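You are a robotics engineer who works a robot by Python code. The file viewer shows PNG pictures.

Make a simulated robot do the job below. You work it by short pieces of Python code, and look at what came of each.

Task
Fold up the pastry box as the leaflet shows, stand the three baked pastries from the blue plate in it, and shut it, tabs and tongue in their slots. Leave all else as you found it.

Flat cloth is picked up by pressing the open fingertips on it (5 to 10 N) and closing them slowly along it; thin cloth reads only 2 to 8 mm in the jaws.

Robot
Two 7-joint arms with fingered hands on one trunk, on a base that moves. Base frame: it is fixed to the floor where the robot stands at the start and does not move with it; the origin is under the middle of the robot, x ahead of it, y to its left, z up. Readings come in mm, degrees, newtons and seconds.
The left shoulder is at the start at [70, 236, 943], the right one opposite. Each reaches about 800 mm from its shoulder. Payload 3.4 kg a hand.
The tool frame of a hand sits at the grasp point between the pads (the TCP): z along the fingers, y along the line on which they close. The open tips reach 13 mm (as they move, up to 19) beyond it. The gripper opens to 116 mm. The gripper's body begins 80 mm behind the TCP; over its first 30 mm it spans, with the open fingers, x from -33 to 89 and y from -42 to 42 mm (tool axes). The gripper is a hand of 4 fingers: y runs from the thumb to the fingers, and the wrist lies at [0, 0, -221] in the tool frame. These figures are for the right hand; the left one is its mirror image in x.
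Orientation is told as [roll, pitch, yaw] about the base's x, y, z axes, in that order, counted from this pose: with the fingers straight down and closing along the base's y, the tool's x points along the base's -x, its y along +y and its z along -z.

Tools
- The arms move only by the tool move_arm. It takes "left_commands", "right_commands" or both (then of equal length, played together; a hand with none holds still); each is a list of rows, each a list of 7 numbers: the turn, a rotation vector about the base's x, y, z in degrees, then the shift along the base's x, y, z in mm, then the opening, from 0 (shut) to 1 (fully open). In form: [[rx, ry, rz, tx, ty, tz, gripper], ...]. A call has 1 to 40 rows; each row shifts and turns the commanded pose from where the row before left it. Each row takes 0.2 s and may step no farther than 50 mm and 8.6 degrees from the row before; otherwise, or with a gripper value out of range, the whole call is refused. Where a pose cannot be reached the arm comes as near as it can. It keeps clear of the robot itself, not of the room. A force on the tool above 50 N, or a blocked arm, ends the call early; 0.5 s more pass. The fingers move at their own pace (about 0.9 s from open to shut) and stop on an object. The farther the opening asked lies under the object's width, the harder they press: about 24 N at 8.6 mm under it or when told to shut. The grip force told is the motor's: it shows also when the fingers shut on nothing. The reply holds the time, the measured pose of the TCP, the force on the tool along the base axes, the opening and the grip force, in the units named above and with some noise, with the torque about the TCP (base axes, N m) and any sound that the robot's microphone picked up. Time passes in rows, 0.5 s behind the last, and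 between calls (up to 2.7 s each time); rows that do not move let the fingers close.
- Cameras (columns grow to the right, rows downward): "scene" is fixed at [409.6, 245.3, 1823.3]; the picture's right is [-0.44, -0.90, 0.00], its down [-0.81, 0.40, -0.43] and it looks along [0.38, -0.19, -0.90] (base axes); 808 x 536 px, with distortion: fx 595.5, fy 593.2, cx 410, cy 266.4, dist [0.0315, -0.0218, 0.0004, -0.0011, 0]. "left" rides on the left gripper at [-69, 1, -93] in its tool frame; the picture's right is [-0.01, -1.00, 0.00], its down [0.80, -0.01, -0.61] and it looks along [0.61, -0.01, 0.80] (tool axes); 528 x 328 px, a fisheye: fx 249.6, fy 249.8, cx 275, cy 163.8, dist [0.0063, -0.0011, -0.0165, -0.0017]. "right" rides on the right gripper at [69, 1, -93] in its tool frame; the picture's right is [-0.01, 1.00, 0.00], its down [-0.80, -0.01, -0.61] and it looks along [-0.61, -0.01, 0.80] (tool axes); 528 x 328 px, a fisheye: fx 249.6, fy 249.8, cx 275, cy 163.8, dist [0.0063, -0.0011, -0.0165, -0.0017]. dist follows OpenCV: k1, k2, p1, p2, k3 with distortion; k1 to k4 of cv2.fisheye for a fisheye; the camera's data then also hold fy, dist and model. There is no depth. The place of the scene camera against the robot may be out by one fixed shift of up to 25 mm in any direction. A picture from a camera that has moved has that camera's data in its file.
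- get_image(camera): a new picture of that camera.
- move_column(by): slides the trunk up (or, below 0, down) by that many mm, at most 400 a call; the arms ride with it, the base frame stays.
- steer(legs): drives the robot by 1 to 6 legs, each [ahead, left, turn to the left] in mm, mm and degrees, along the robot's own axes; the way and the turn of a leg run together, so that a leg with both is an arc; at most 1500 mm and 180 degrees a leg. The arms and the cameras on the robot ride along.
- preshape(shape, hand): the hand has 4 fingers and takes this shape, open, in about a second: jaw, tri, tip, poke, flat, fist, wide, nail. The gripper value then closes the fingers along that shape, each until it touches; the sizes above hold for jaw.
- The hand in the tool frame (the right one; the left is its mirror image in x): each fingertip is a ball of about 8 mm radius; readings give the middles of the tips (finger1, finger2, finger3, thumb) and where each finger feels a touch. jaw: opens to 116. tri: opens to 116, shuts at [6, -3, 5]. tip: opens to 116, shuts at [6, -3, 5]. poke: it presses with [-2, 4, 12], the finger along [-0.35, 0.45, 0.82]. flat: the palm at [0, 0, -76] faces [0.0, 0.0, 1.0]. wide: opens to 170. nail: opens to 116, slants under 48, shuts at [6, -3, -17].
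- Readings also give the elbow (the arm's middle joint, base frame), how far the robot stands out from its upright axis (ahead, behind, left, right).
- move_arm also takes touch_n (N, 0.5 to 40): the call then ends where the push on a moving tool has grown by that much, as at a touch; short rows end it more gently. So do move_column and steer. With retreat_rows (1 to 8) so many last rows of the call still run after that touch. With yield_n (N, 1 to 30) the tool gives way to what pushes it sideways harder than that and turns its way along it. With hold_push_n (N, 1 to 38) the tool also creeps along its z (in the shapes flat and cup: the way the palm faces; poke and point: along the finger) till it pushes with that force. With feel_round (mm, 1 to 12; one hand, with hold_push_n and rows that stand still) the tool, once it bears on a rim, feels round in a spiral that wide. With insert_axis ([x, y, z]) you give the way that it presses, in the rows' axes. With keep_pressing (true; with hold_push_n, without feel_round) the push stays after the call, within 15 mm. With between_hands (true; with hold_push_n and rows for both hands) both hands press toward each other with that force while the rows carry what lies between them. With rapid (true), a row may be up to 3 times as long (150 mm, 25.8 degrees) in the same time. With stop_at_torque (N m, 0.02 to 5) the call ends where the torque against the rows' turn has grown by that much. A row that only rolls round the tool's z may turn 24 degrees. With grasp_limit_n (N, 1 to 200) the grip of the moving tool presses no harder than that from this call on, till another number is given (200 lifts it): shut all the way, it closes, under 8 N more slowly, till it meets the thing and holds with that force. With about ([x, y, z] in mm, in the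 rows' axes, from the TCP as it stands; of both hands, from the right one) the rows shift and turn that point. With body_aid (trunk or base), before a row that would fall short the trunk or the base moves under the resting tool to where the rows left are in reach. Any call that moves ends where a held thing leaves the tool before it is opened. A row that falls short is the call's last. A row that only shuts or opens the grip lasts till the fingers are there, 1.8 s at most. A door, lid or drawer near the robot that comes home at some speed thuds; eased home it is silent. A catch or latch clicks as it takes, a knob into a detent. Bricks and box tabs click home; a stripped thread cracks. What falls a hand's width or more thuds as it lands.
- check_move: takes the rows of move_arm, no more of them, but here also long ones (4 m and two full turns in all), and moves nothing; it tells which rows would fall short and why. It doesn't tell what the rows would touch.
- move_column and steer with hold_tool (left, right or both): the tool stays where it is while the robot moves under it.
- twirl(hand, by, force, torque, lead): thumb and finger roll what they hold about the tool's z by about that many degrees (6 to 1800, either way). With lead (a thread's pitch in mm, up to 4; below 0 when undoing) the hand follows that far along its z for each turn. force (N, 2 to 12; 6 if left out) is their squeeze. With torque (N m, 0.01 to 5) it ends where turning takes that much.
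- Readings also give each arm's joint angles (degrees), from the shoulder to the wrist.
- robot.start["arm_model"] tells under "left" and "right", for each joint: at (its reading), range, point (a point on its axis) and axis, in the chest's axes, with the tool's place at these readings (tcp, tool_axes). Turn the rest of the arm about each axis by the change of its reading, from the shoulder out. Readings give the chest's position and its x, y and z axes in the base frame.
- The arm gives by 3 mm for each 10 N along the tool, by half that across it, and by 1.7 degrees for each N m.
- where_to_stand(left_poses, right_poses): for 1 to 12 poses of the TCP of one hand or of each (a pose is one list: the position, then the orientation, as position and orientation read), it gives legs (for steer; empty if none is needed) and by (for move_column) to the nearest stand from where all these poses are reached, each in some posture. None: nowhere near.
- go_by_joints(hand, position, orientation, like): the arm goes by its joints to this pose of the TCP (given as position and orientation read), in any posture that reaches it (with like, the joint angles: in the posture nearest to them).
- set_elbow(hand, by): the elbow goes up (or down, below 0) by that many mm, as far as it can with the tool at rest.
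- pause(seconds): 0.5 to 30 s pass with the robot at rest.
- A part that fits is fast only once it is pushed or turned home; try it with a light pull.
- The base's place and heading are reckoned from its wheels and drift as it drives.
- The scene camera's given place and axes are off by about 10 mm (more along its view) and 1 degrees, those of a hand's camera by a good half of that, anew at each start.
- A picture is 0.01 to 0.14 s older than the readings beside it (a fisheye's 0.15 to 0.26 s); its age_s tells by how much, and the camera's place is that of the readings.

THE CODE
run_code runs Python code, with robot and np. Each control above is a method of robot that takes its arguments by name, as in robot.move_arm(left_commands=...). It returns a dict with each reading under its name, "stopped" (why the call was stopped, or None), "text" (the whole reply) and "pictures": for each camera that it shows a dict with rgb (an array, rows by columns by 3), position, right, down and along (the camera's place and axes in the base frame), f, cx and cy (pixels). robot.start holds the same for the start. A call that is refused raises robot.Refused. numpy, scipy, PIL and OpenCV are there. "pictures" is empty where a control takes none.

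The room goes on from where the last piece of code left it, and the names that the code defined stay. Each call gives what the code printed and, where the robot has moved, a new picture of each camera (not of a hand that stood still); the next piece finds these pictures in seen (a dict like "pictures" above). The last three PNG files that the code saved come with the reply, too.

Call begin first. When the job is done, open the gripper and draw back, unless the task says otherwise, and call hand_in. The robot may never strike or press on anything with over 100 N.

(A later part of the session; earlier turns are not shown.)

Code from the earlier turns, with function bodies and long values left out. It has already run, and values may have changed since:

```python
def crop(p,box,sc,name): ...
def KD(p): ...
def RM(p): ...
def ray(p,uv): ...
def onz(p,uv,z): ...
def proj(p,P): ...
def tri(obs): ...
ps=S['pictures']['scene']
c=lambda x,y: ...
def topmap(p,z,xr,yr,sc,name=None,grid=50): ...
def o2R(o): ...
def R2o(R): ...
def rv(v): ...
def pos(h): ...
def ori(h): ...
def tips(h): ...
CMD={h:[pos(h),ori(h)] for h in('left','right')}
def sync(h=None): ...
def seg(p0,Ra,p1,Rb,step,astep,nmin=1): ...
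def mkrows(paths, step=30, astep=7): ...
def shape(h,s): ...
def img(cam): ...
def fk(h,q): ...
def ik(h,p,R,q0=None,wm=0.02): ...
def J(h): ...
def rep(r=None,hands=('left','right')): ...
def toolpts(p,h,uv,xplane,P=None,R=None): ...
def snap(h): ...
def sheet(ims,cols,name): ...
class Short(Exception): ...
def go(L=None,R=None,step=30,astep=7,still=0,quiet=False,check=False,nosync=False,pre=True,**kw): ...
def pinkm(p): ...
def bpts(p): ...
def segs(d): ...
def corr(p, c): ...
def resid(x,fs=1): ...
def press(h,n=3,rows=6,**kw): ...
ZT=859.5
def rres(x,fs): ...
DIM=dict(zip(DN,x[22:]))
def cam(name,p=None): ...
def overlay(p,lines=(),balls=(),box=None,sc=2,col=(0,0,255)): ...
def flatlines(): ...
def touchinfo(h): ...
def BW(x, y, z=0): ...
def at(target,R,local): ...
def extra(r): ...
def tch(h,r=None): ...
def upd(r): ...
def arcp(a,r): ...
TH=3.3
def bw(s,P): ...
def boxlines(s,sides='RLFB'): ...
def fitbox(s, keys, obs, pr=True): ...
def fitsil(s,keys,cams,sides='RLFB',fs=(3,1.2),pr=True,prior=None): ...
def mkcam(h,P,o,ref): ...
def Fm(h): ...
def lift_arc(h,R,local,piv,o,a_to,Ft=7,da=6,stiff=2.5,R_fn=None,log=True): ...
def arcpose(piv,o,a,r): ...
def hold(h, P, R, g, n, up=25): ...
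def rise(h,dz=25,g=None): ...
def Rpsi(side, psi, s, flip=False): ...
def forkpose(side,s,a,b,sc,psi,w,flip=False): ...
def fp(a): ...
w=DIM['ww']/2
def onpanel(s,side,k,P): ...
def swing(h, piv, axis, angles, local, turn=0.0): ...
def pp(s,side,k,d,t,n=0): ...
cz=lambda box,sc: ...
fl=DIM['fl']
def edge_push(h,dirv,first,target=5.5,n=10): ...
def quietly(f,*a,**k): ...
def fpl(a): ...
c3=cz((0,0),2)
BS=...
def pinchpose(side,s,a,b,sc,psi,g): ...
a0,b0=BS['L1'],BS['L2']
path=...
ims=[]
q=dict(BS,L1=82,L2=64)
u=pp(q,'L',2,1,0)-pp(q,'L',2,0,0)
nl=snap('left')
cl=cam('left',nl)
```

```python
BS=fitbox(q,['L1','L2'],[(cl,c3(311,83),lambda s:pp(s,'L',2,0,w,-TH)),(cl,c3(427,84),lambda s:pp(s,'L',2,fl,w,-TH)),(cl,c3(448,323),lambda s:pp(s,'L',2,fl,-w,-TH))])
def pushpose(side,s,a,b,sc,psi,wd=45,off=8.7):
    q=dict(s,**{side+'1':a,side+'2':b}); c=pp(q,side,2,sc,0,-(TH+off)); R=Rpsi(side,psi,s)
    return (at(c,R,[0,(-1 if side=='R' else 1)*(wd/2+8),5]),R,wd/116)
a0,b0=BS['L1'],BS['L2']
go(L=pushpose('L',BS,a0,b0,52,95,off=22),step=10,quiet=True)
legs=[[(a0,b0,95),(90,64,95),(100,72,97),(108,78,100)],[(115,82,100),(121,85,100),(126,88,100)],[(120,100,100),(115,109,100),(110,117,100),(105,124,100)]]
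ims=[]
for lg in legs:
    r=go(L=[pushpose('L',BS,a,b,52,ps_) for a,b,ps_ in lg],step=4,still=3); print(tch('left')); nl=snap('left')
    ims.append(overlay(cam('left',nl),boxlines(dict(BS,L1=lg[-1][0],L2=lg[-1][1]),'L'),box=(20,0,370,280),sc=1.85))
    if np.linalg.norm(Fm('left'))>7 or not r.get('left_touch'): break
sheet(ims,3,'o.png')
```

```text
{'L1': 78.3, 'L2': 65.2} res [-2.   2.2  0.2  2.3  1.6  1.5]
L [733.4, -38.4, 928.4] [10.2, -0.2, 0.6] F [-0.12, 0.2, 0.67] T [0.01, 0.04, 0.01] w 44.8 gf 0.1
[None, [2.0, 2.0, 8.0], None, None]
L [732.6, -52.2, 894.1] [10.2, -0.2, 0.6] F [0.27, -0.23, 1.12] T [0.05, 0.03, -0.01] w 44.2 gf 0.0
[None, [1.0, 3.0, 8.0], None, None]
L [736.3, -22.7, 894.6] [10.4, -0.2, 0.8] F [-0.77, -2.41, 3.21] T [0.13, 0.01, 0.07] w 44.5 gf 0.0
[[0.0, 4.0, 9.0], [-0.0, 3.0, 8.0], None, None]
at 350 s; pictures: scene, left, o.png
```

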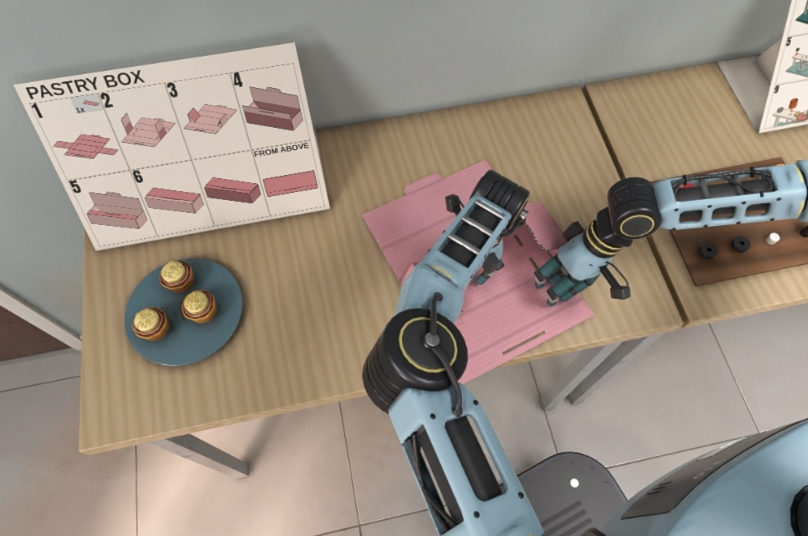

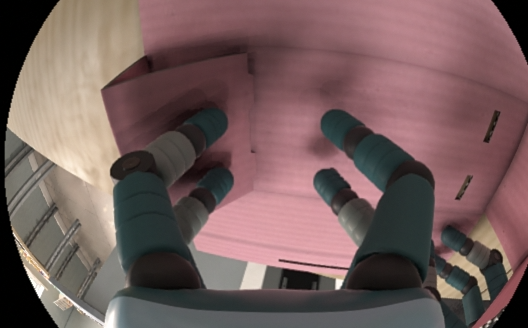

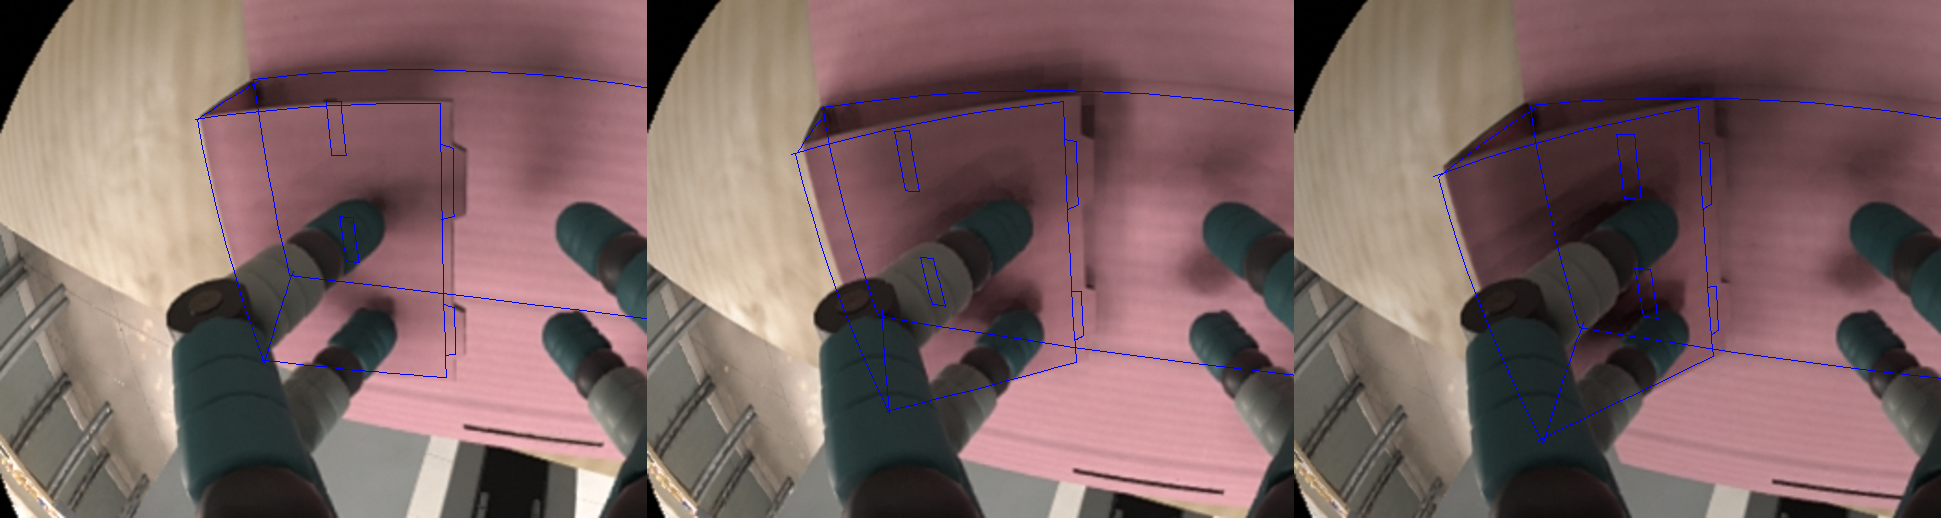

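```python
def ab(d,z):
    hw=DIM['hw']; f=DIM['fl']+DIM['tab']; r=np.hypot(d,z); ph=np.degrees(np.arctan2(z,d))
    g=np.degrees(np.arccos((hw**2+r*r-f*f)/(2*hw*r))); b=180-np.degrees(np.arccos((hw**2+f*f-r*r)/(2*hw*f)))
    return 180-g-ph,b
ims=[]
for d,z in((62,3),(54,2.6),(47,2.4),(42,2),(39,1),(37,0)):
    a_,b_=ab(d,z); r=go(L=pushpose('L',BS,a_,b_,50,102),step=2,still=3); print(d,round(a_),round(b_),tch('left'))
    if d in(47,39,37):
        nl=snap('left'); ims.append(overlay(cam('left',nl),boxlines(dict(BS,L1=a_,L2=b_),'L'),box=(20,0,370,280),sc=1.85))
    if np.linalg.norm(Fm('left'))>12 or 'click' in r['text']: break
sheet(ims,3,'o.png')
```

```text
L [735.7, -16.3, 891.6] [12.1, -0.2, 0.3] F [1.13, -3.25, 5.46] T [0.13, 0.02, -0.04] w 44.6 gf 0.0
62 103 130 [[4.0, 2.0, 8.0], [2.0, 1.0, 10.0], None, None]
  ! off left [-2.2  1.5 -1.9] 0.2
L [731.7, -8.3, 889.2] [12.0, -0.1, 0.3] F [0.68, -2.03, 2.61] T [0.1, 0.06, 0.02] w 44.6 gf 0.1
54 98 137 [None, [2.0, 0.0, 9.0], None, None]
L [733.9, -5.4, 890.8] [11.9, -0.2, 0.3] F [-0.57, -1.05, 0.64] T [0.03, 0.03, 0.02] w 44.6 gf 0.3
47 93 143 [None, [2.0, 4.0, 9.0], None, None]
L [734.2, 3.9, 890.6] [11.9, -0.2, 0.3] F [0.03, -0.99, 0.6] T [0.01, 0.03, 0.0] w 44.2 gf 0.0
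42 89 147 [None, [4.0, 3.0, 9.0], None, None]
L [733.2, 1.8, 890.4] [11.9, -0.2, 0.3] F [0.3, -1.1, 0.95] T [0.03, 0.02, 0.0] w 44.2 gf 0.1
39 88 150 [None, [3.0, 1.0, 9.0], None, None]
  >> ['heard: click, click']
L [734.8, 4.7, 888.5] [12.1, -0.1, 0.4] F [-0.76, -1.61, 1.12] T [0.05, 0.01, 0.08] w 44.1 gf 0.1
37 87 152 [None, [2.0, 2.0, 9.0], None, None]
at 360 s; pictures: scene, left, o.png
```

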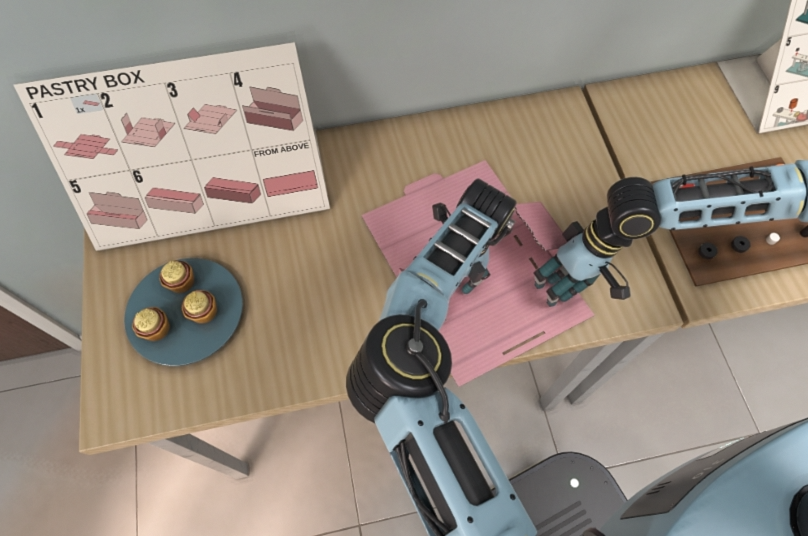

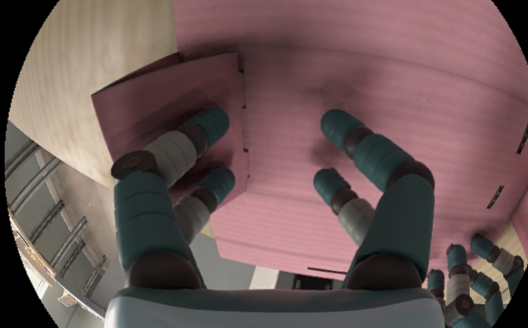

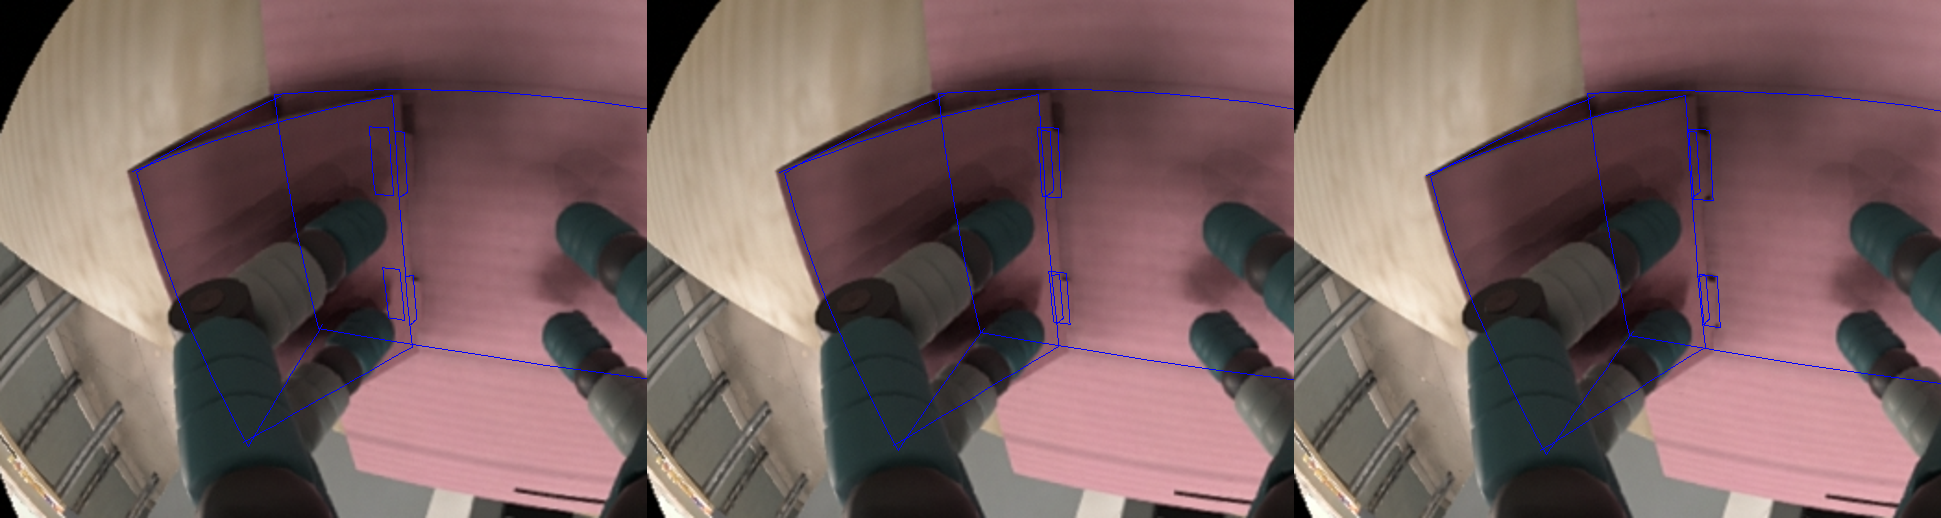

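```python
go(L=[(pos('left')+[0,-8,6],None,None),(pos('left')+[0,-20,100],None,None)],step=8,quiet=True)
nl=snap('left'); BS.update(L1=90,L2=150.6)
go(L=(bw(BS,[-88,100,110]),o2R([-22,0,0.5]),0.12),quiet=True)
rise('right',40); go(R=(bw(BS,[-110,-100,185]),None,None),quiet=True)
hold('left',bw(BS,[-82,100,0]),o2R([-22,0,0.5]),0.12,16)
go(R=(bw(BS,[0,-50,175]),Rpsi('R',88,BS),45/116),still=2)
nr=snap('right'); cr=cam('right',nr)
BS=fitsil(BS,['x','y','yaw'],[cr])
sheet([overlay(cam('left',nl),boxlines(BS),sc=1.8),overlay(cr,boxlines(BS),sc=1.8)],2,'o.png')
```

```text
! off right [-0.7  2.  -6.8] 0.4
L [651.5, 18.7, 880.9] [-21.6, 0.0, 0.3] F [-1.03, 3.12, 13.6] T [0.19, 0.06, -0.01] w 13.2 gf 0.1
R [736.7, -115.3, 1038.2] [2.3, 0.4, 0.7] F [0.39, -0.03, -0.35] T [-0.01, 0.03, -0.05] w 43.0 gf 0.2
{'x': 737.1, 'y': -63.9, 'yaw': 0.6} med 0.49
at 378 s; pictures: scene, right, left, o.png
```

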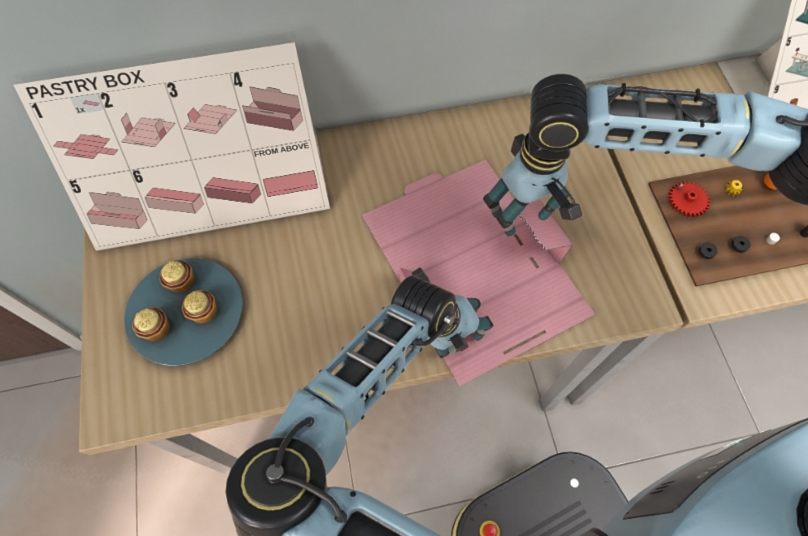

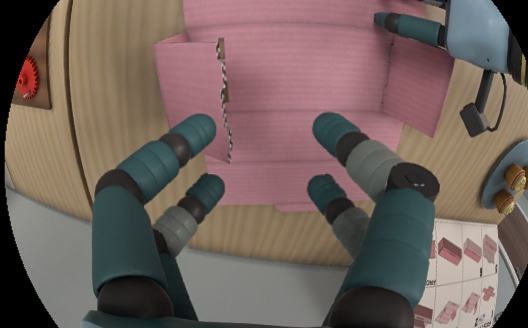

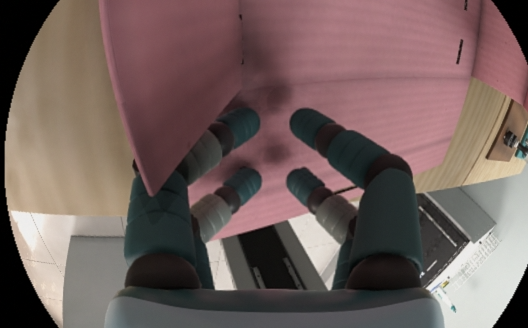

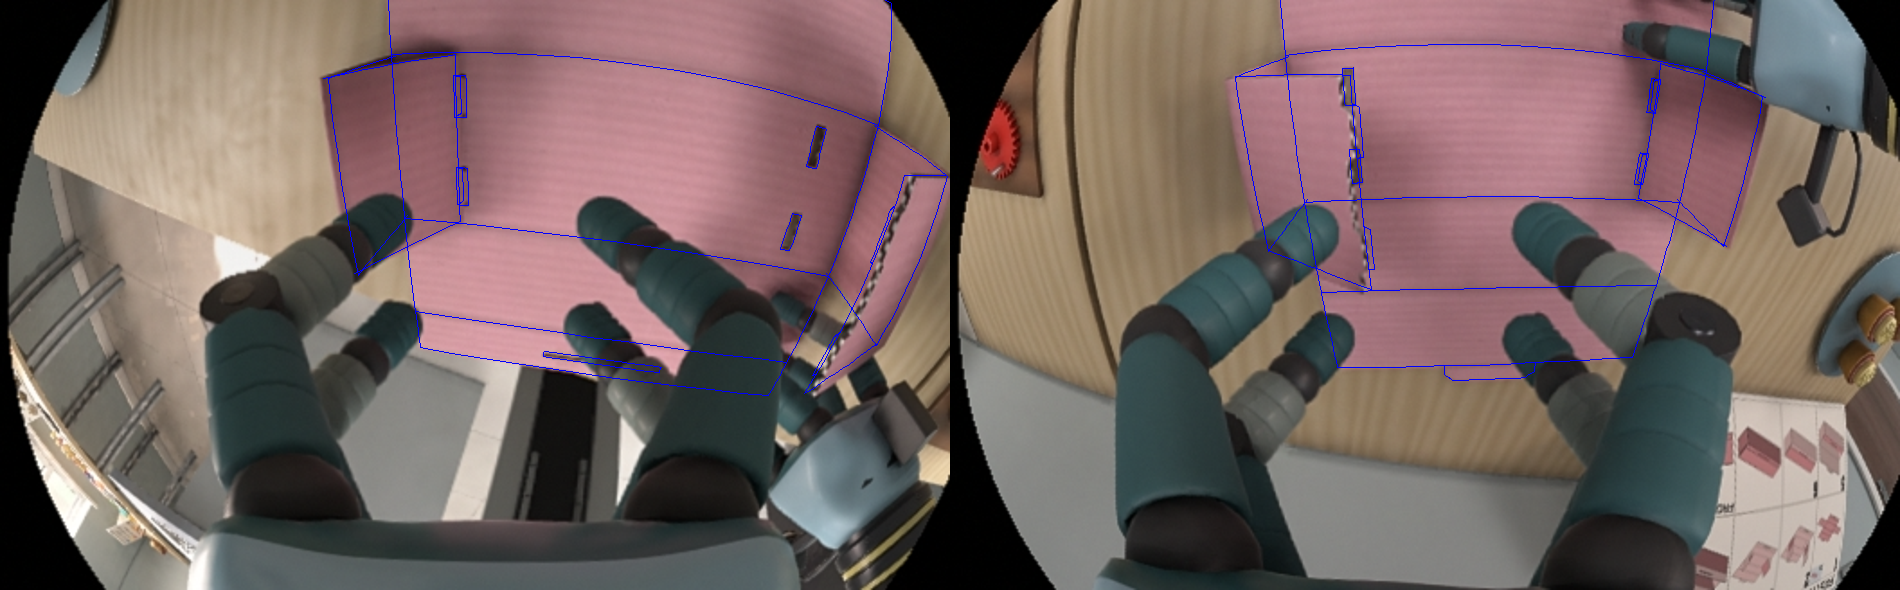

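```python
BS.update(x=736.0,y=-64.5)
a0,b0=84.2,63.3
go(R=pushpose('R',BS,a0,b0,52,95,off=22),step=10,quiet=True)
legs=[[(a0,b0,95),(92,66,95),(100,72,97),(108,78,100)],[(115,82,100),(121,85,100),(126,88,100)],[(120,100,100),(115,109,100),(110,117,100),(105,124,100)]]
ims=[]; good=True
for lg in legs:
    r=go(R=[pushpose('R',BS,a,b,52,ps_) for a,b,ps_ in lg],step=4,still=3); print(tch('right'))
    if np.linalg.norm(Fm('right'))>8 or not r.get('right_touch'): good=False; break
nr=snap('right'); ims.append(overlay(cam('right',nr),boxlines(dict(BS,R1=lg[-1][0],R2=lg[-1][1]),'R'),box=(20,0,370,280),sc=1.85))
if good:
  for d,z in((62,4),(54,3),(47,2.4),(42,2),(39,1),(37,0),(36,-1)):
    a_,b_=ab(d,z); r=go(R=pushpose('R',BS,a_,b_,50,102),step=2,still=3); print(d,round(a_),round(b_),tch('right'))
    if np.linalg.norm(Fm('right'))>12 or 'click' in r['text']: break
  nr=snap('right'); ims.append(overlay(cam('right',nr),boxlines(dict(BS,R1=a_,R2=b_),'R'),box=(20,0,370,280),sc=1.85))
sheet(ims,2,'o.png')
```

```text
R [737.4, -92.1, 931.8] [-9.5, 0.6, 0.7] F [-0.37, 0.03, 0.67] T [-0.04, -0.01, -0.03] w 43.4 gf 0.0
[None, None, [-3.0, -3.0, 9.0], None]
R [735.3, -79.3, 892.4] [-9.5, 0.5, 0.7] F [0.46, 0.02, 0.93] T [-0.07, 0.0, 0.01] w 44.5 gf 0.1
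[None, None, [-3.0, -3.0, 9.0], None]
R [737.7, -105.4, 895.0] [-9.5, 0.5, 0.7] F [0.35, 1.38, 1.16] T [-0.03, -0.02, 0.02] w 44.6 gf 0.1
[None, None, [-2.0, -3.0, 10.0], None]
R [735.7, -113.1, 892.2] [-11.6, 0.5, 0.9] F [0.3, 2.62, 4.34] T [-0.11, -0.07, 0.02] w 43.1 gf 0.0
62 102 130 [None, None, [-1.0, -2.0, 9.0], [3.0, -4.0, 8.0]]
R [735.7, -119.3, 891.3] [-11.5, 0.5, 0.9] F [0.02, 2.59, 3.19] T [-0.05, -0.05, 0.05] w 44.9 gf 0.0
54 97 137 [None, None, [-1.0, -2.0, 10.0], [-4.0, -2.0, 9.0]]
R [736.8, -126.1, 891.1] [-11.5, 0.5, 0.9] F [0.56, 1.43, 1.76] T [-0.08, -0.01, 0.02] w 44.8 gf 0.0
47 93 143 [None, None, [-0.0, -2.0, 10.0], None]
R [735.9, -131.3, 890.0] [-11.5, 0.5, 0.9] F [0.54, 1.55, 1.38] T [-0.05, 0.0, 0.06] w 44.8 gf 0.1
42 89 147 [None, None, [-2.0, -2.0, 9.0], None]
R [735.8, -133.2, 888.2] [-11.4, 0.7, 0.9] F [-0.12, 1.04, 0.21] T [-0.03, 0.0, 0.03] w 45.1 gf 0.0
39 88 150 [None, None, [0.0, -4.0, 9.0], None]
R [737.1, -134.7, 889.4] [-12.0, -0.5, 0.3] F [-0.17, 0.61, 0.52] T [-0.01, 0.0, 0.01] w 44.6 gf 0.1
37 87 152 [None, None, [0.0, -2.0, 9.0], None]
R [737.7, -134.9, 888.7] [-12.1, -0.4, 0.3] F [0.16, 0.84, 0.67] T [0.01, -0.02, 0.0] w 44.7 gf 0.0
36 88 152 [None, None, [0.0, -1.0, 9.0], None]
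at 402 s; pictures: scene, right, o.png
```

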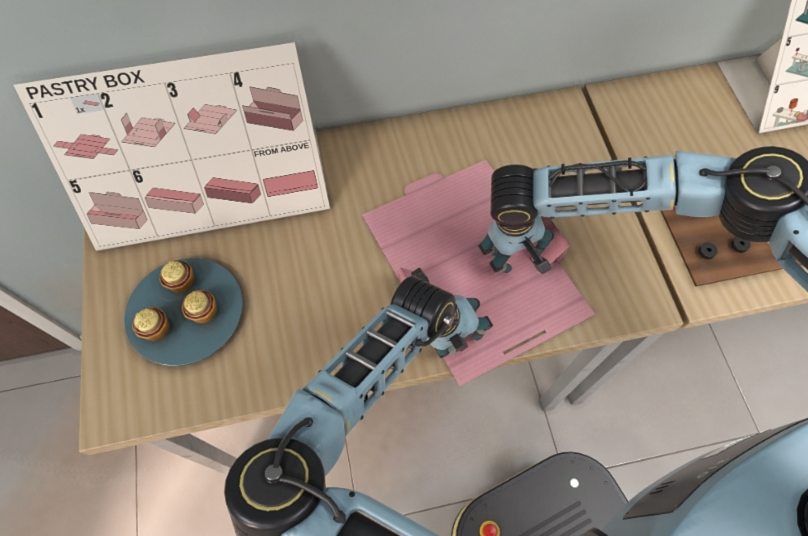

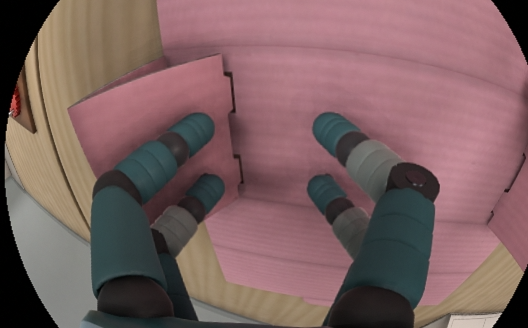

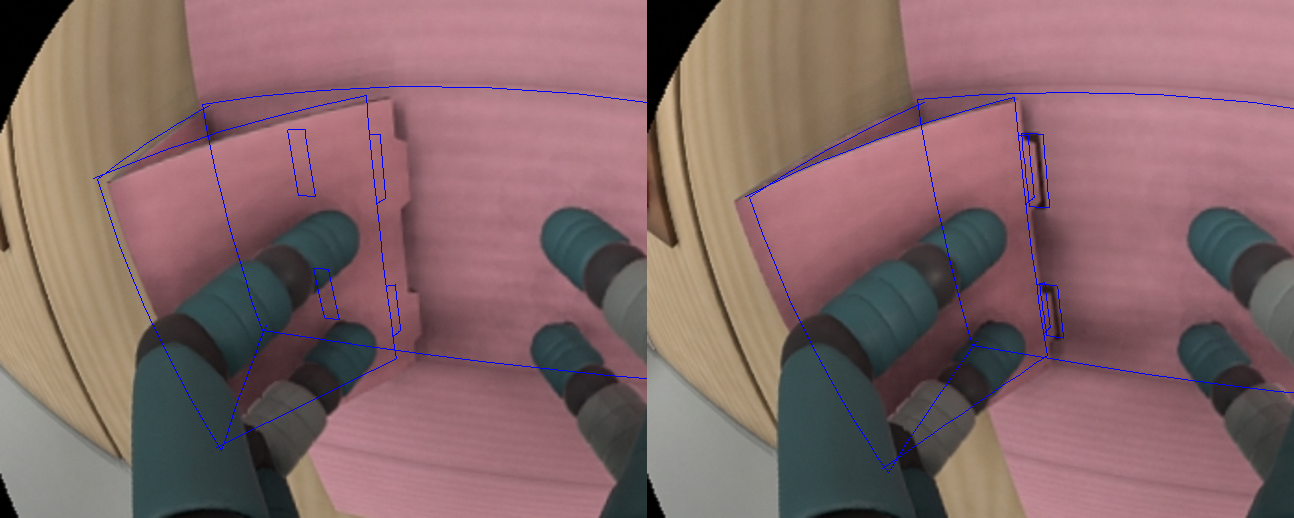

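```python
for i in range(5):
    r=go(R=(CMD['right'][0]+[0,0.9,-1.3],None,None),step=1,still=3,nosync=True); print(tch('right'))
    if np.linalg.norm(Fm('right'))>8 or 'click' in r['text']: break
nr=snap('right'); overlay(cam('right',nr),boxlines(dict(BS,R1=90,R2=150.6),'R'),box=(20,0,370,280),sc=2.5).save('o.png')
```

```text
>> ['heard: click, click']
R [736.5, -133.7, 887.4] [-12.0, -0.3, 0.4] F [0.01, 0.08, 0.6] T [-0.01, -0.02, -0.04] w 44.6 gf 0.1
[None, None, [-2.0, -3.0, 9.0], None]
at 403 s; pictures: scene, o.png
```

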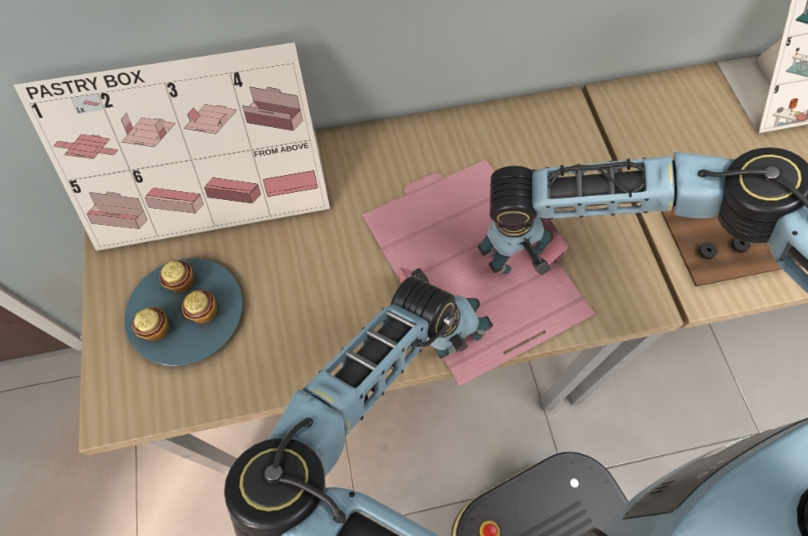

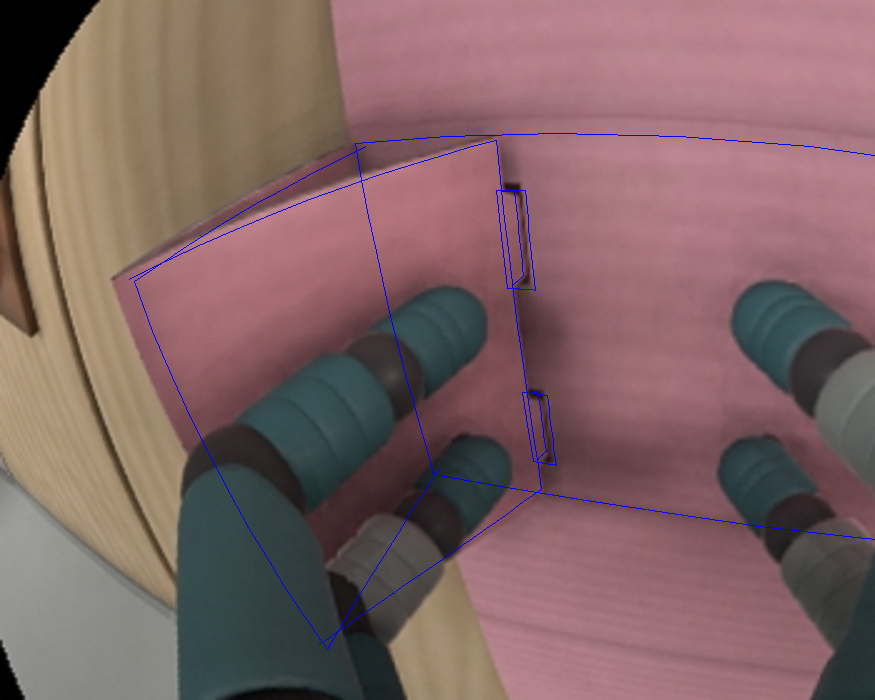

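```python
BS.update(R1=90,R2=150.6)
go(R=[(pos('right')+[0,8,6],None,None),(pos('right')+[0,20,130],None,None)],step=8,quiet=True)
go(L=(pos('left')+[-15,15,30],None,None),step=12,quiet=True); go(L=([590,130,1010],o2R([0,0,0]),None),quiet=True)
go(L=([560,110,1000],o2R([0,0,90]),None),R=(bw(BS,[-6,-5,150]),o2R([0,0,-90]),0.69),quiet=True)
go(R=(None,o2R([0,0,-179.4]),0.69),astep=8,quiet=True); print(J('right'))
nr=snap('right'); sc_=img('scene'); cr=cam('right',nr); cs=cam('scene',sc_)
BS=fitsil(BS,['x','y','yaw'],[cr,cs])
hold('right',bw(BS,[-6,-5,0]),o2R([0,0,-179.4]),0.69,22); print(tch('right'))
print('table edge',onz(cs,[(80,451.5),(681,325)],ZT),onz(cam('scene',ps),[(300,405.5),(560,350)],ZT))
shape('left','nail'); go(L=(None,None,0.3),still=3,quiet=True)
topmap(cam('left',snap('left')),ZT,(540,720),(-120,160),4,'top.png',grid=20)
```

```text
! off left [-2.2 -1.1 -6.7] 0.4
  ! off left [ 2.9 -2.2 -1.1] 0.8
[90.9, 10.4, -92.0, 71.3, 91.7, -88.5, 150.4]
{'x': 735.2, 'y': -68.8, 'yaw': 0.4} med 0.36
R [729.3, -72.3, 877.0] [-0.1, 0.2, -179.5] F [0.74, -0.1, 19.46] T [-0.24, -0.16, -0.14] w 81.5 gf 0.0
[[-0.0, 5.0, 8.0], [-1.0, 6.0, 8.0], None, [1.0, -5.0, 8.0]]
table edge [[ 755.14  637.88  859.5 ]
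 [ 497.53 -322.21  859.5 ]] [[ 665.37  309.07  859.5 ]
 [ 553.23 -114.61  859.5 ]]
left nail [[-18.8, 64.2, 5.2], [18.5, 64.1, 4.8], [19.0, -63.3, 5.4], [-18.3, -64.6, 4.3]] 113.1
at 429 s; pictures: scene, right, left, top.png
```

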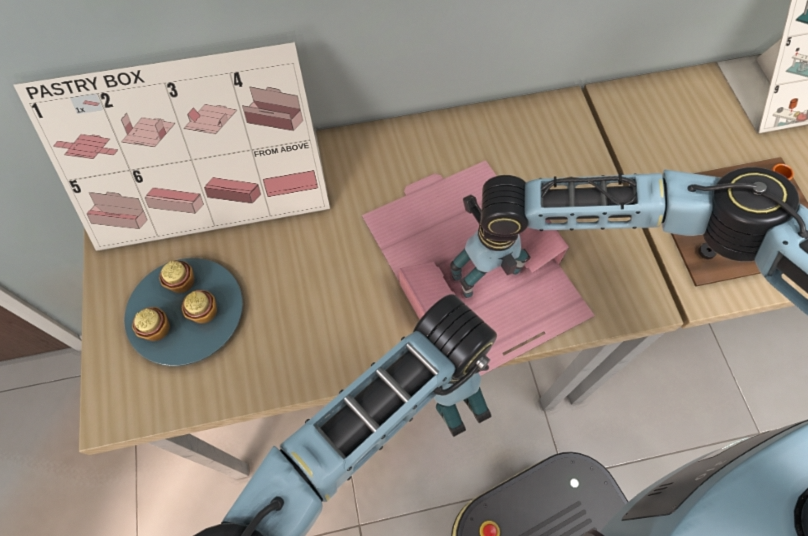

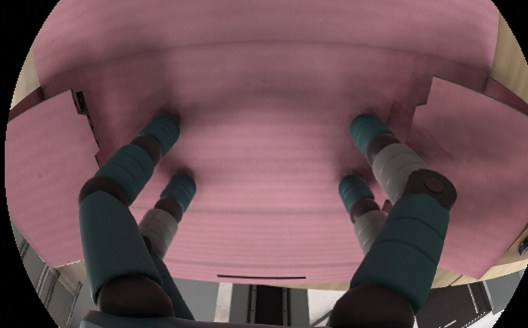

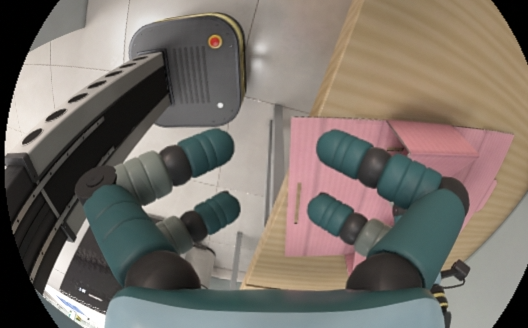

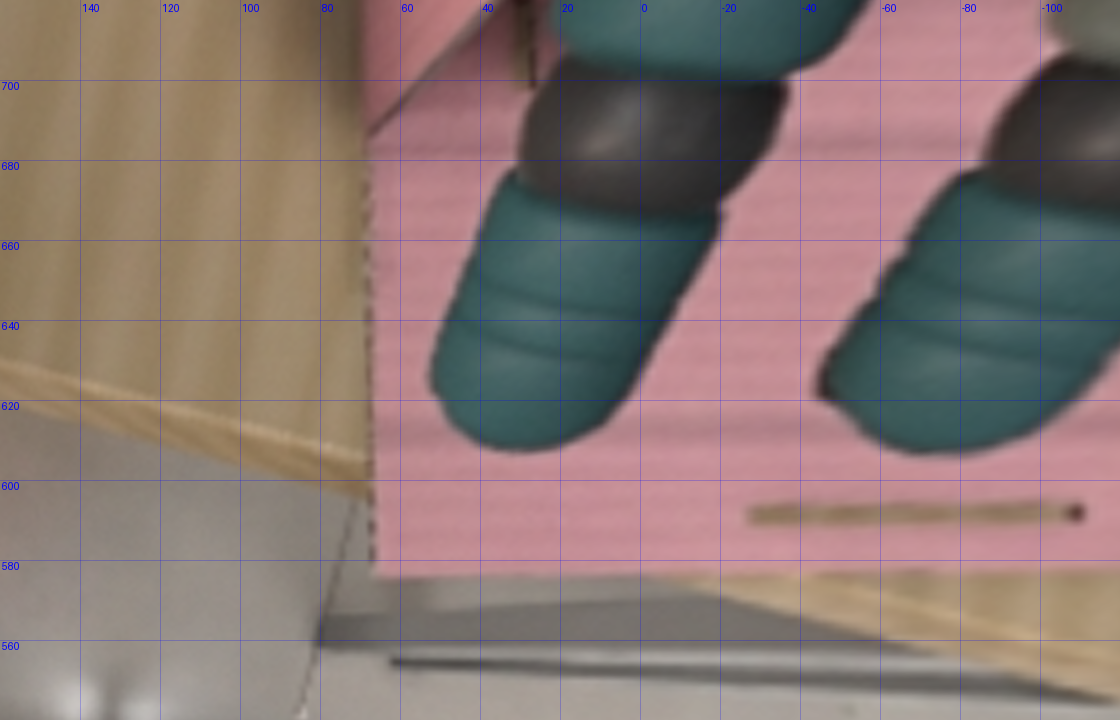

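```python
press('right',7,8)
go(R=(pos('right')+[-30,0,0],None,None),step=3,still=2,hold_push_n=7)
press('right',22,10,keep_pressing=True)
nl=snap('left'); sc_=img('scene'); cl=cam('left',nl); cs=cam('scene',sc_)
BS=fitsil(dict(BS,x=BS['x']-30),['x','y','yaw'],[cl,cs])
overlay(cs,boxlines(BS),box=(330,140,630,420),sc=3).save('o.png')
```

```text
R [730.7, -72.2, 875.6] [-0.1, -0.3, -179.3] F [0.36, 0.26, 8.79] T [-0.1, -0.07, 0.0] w 79.9 gf 0.1
R [700.5, -72.3, 876.0] [0.0, -0.1, -179.6] F [2.94, 0.14, 7.25] T [-0.02, -0.03, 0.03] w 75.5 gf 0.5
R [700.4, -71.9, 875.7] [-0.1, 0.0, -179.6] F [2.45, -0.36, 19.96] T [-0.1, -0.08, 0.06] w 75.1 gf 1.0
{'x': 699.2, 'y': -64.2, 'yaw': 0.7} med 0.81
at 437 s; pictures: scene, right, o.png
```

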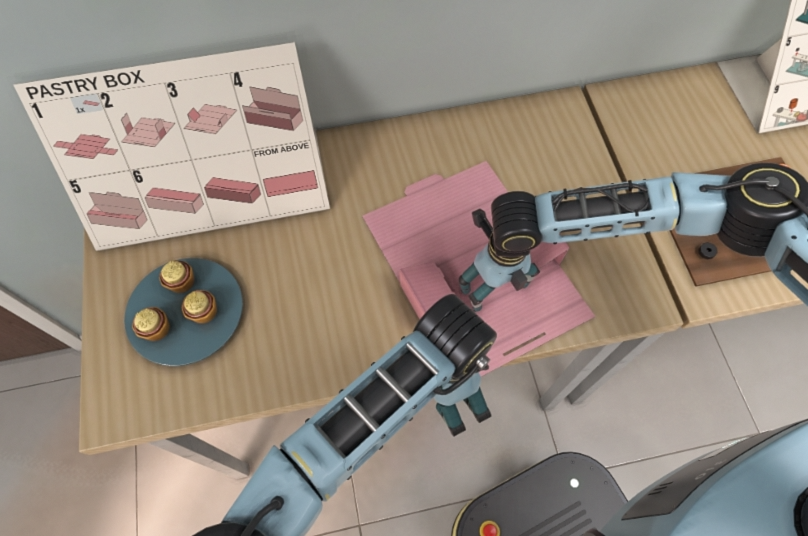

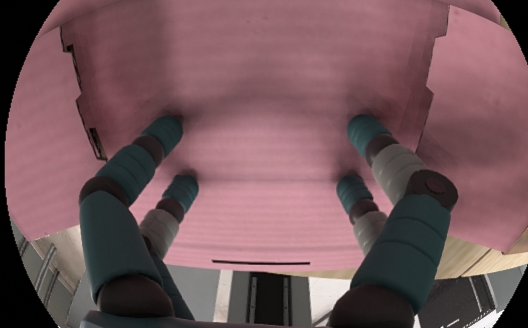

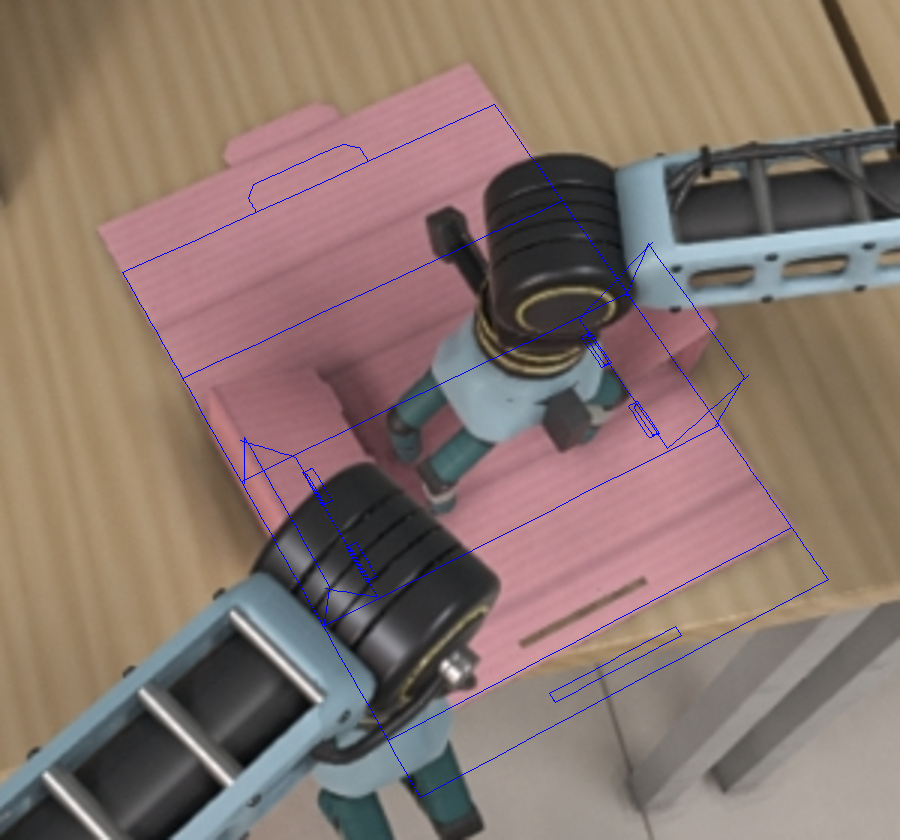

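```python
BS.update(x=735.5,y=-66,yaw=0.5)
sheet([overlay(cr,boxlines(BS),sc=1.8),overlay(cam('right'),boxlines(BS),sc=1.8),overlay(cl,boxlines(BS),box=(300,80,528,300),sc=2.68),overlay(cs,box=(380,220,600,350),sc=4.3)],2,'o.png')
```

```text
at 437 s; pictures: o.png
```

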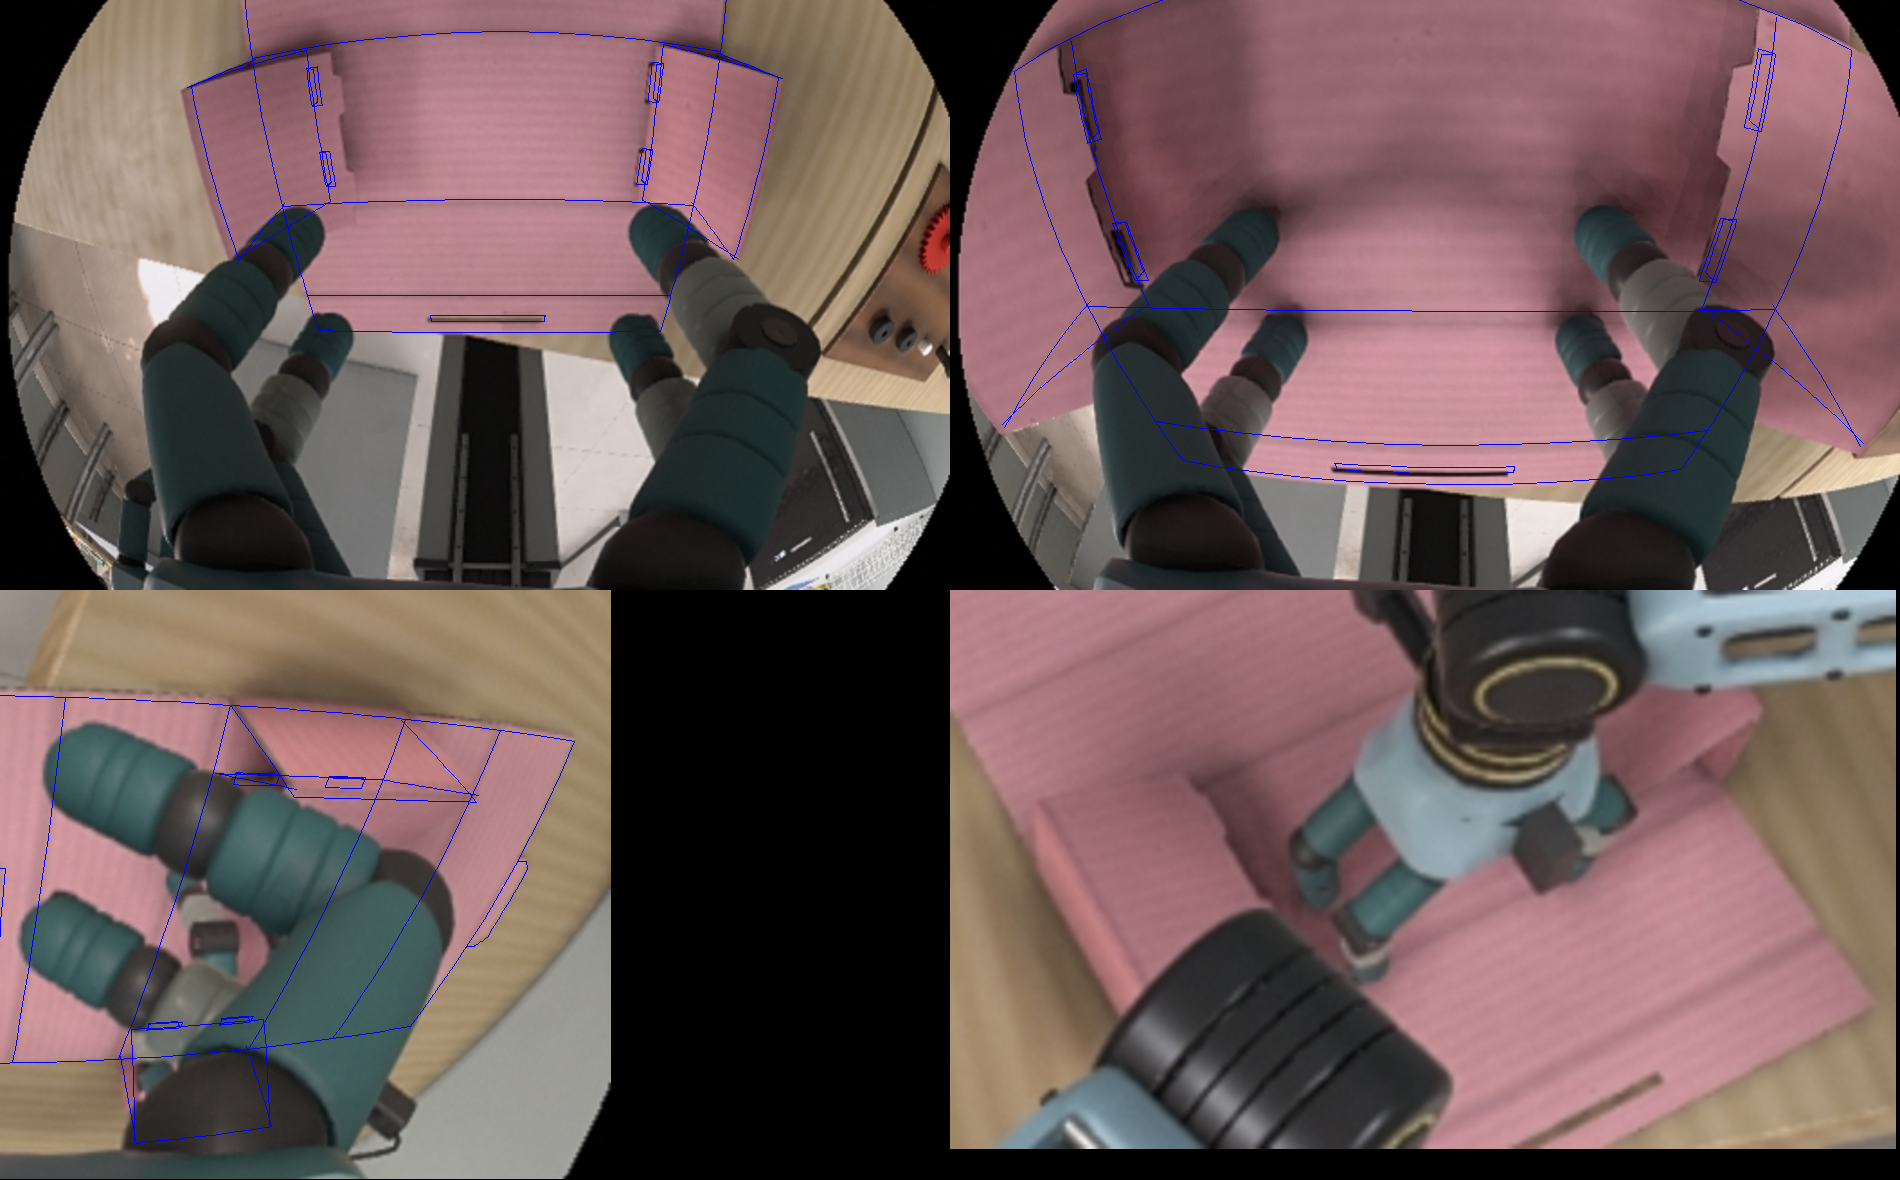

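```python
rise('right',40); go(R=(bw(BS,[10,0,135]),None,1),still=2,quiet=True)
n1=snap('right'); robot.pause(seconds=30); n2=snap('right')
c1_=cam('right',n1); c2_=cam('right',n2)
sheet([overlay(c,box=(60,0,480,190),sc=4) for c in(c1_,c2_)],1,'o.png')
```

```text
! off right [-0.8 -2.  -9.1] 0.4
at 472 s; pictures: scene, right, o.png
```

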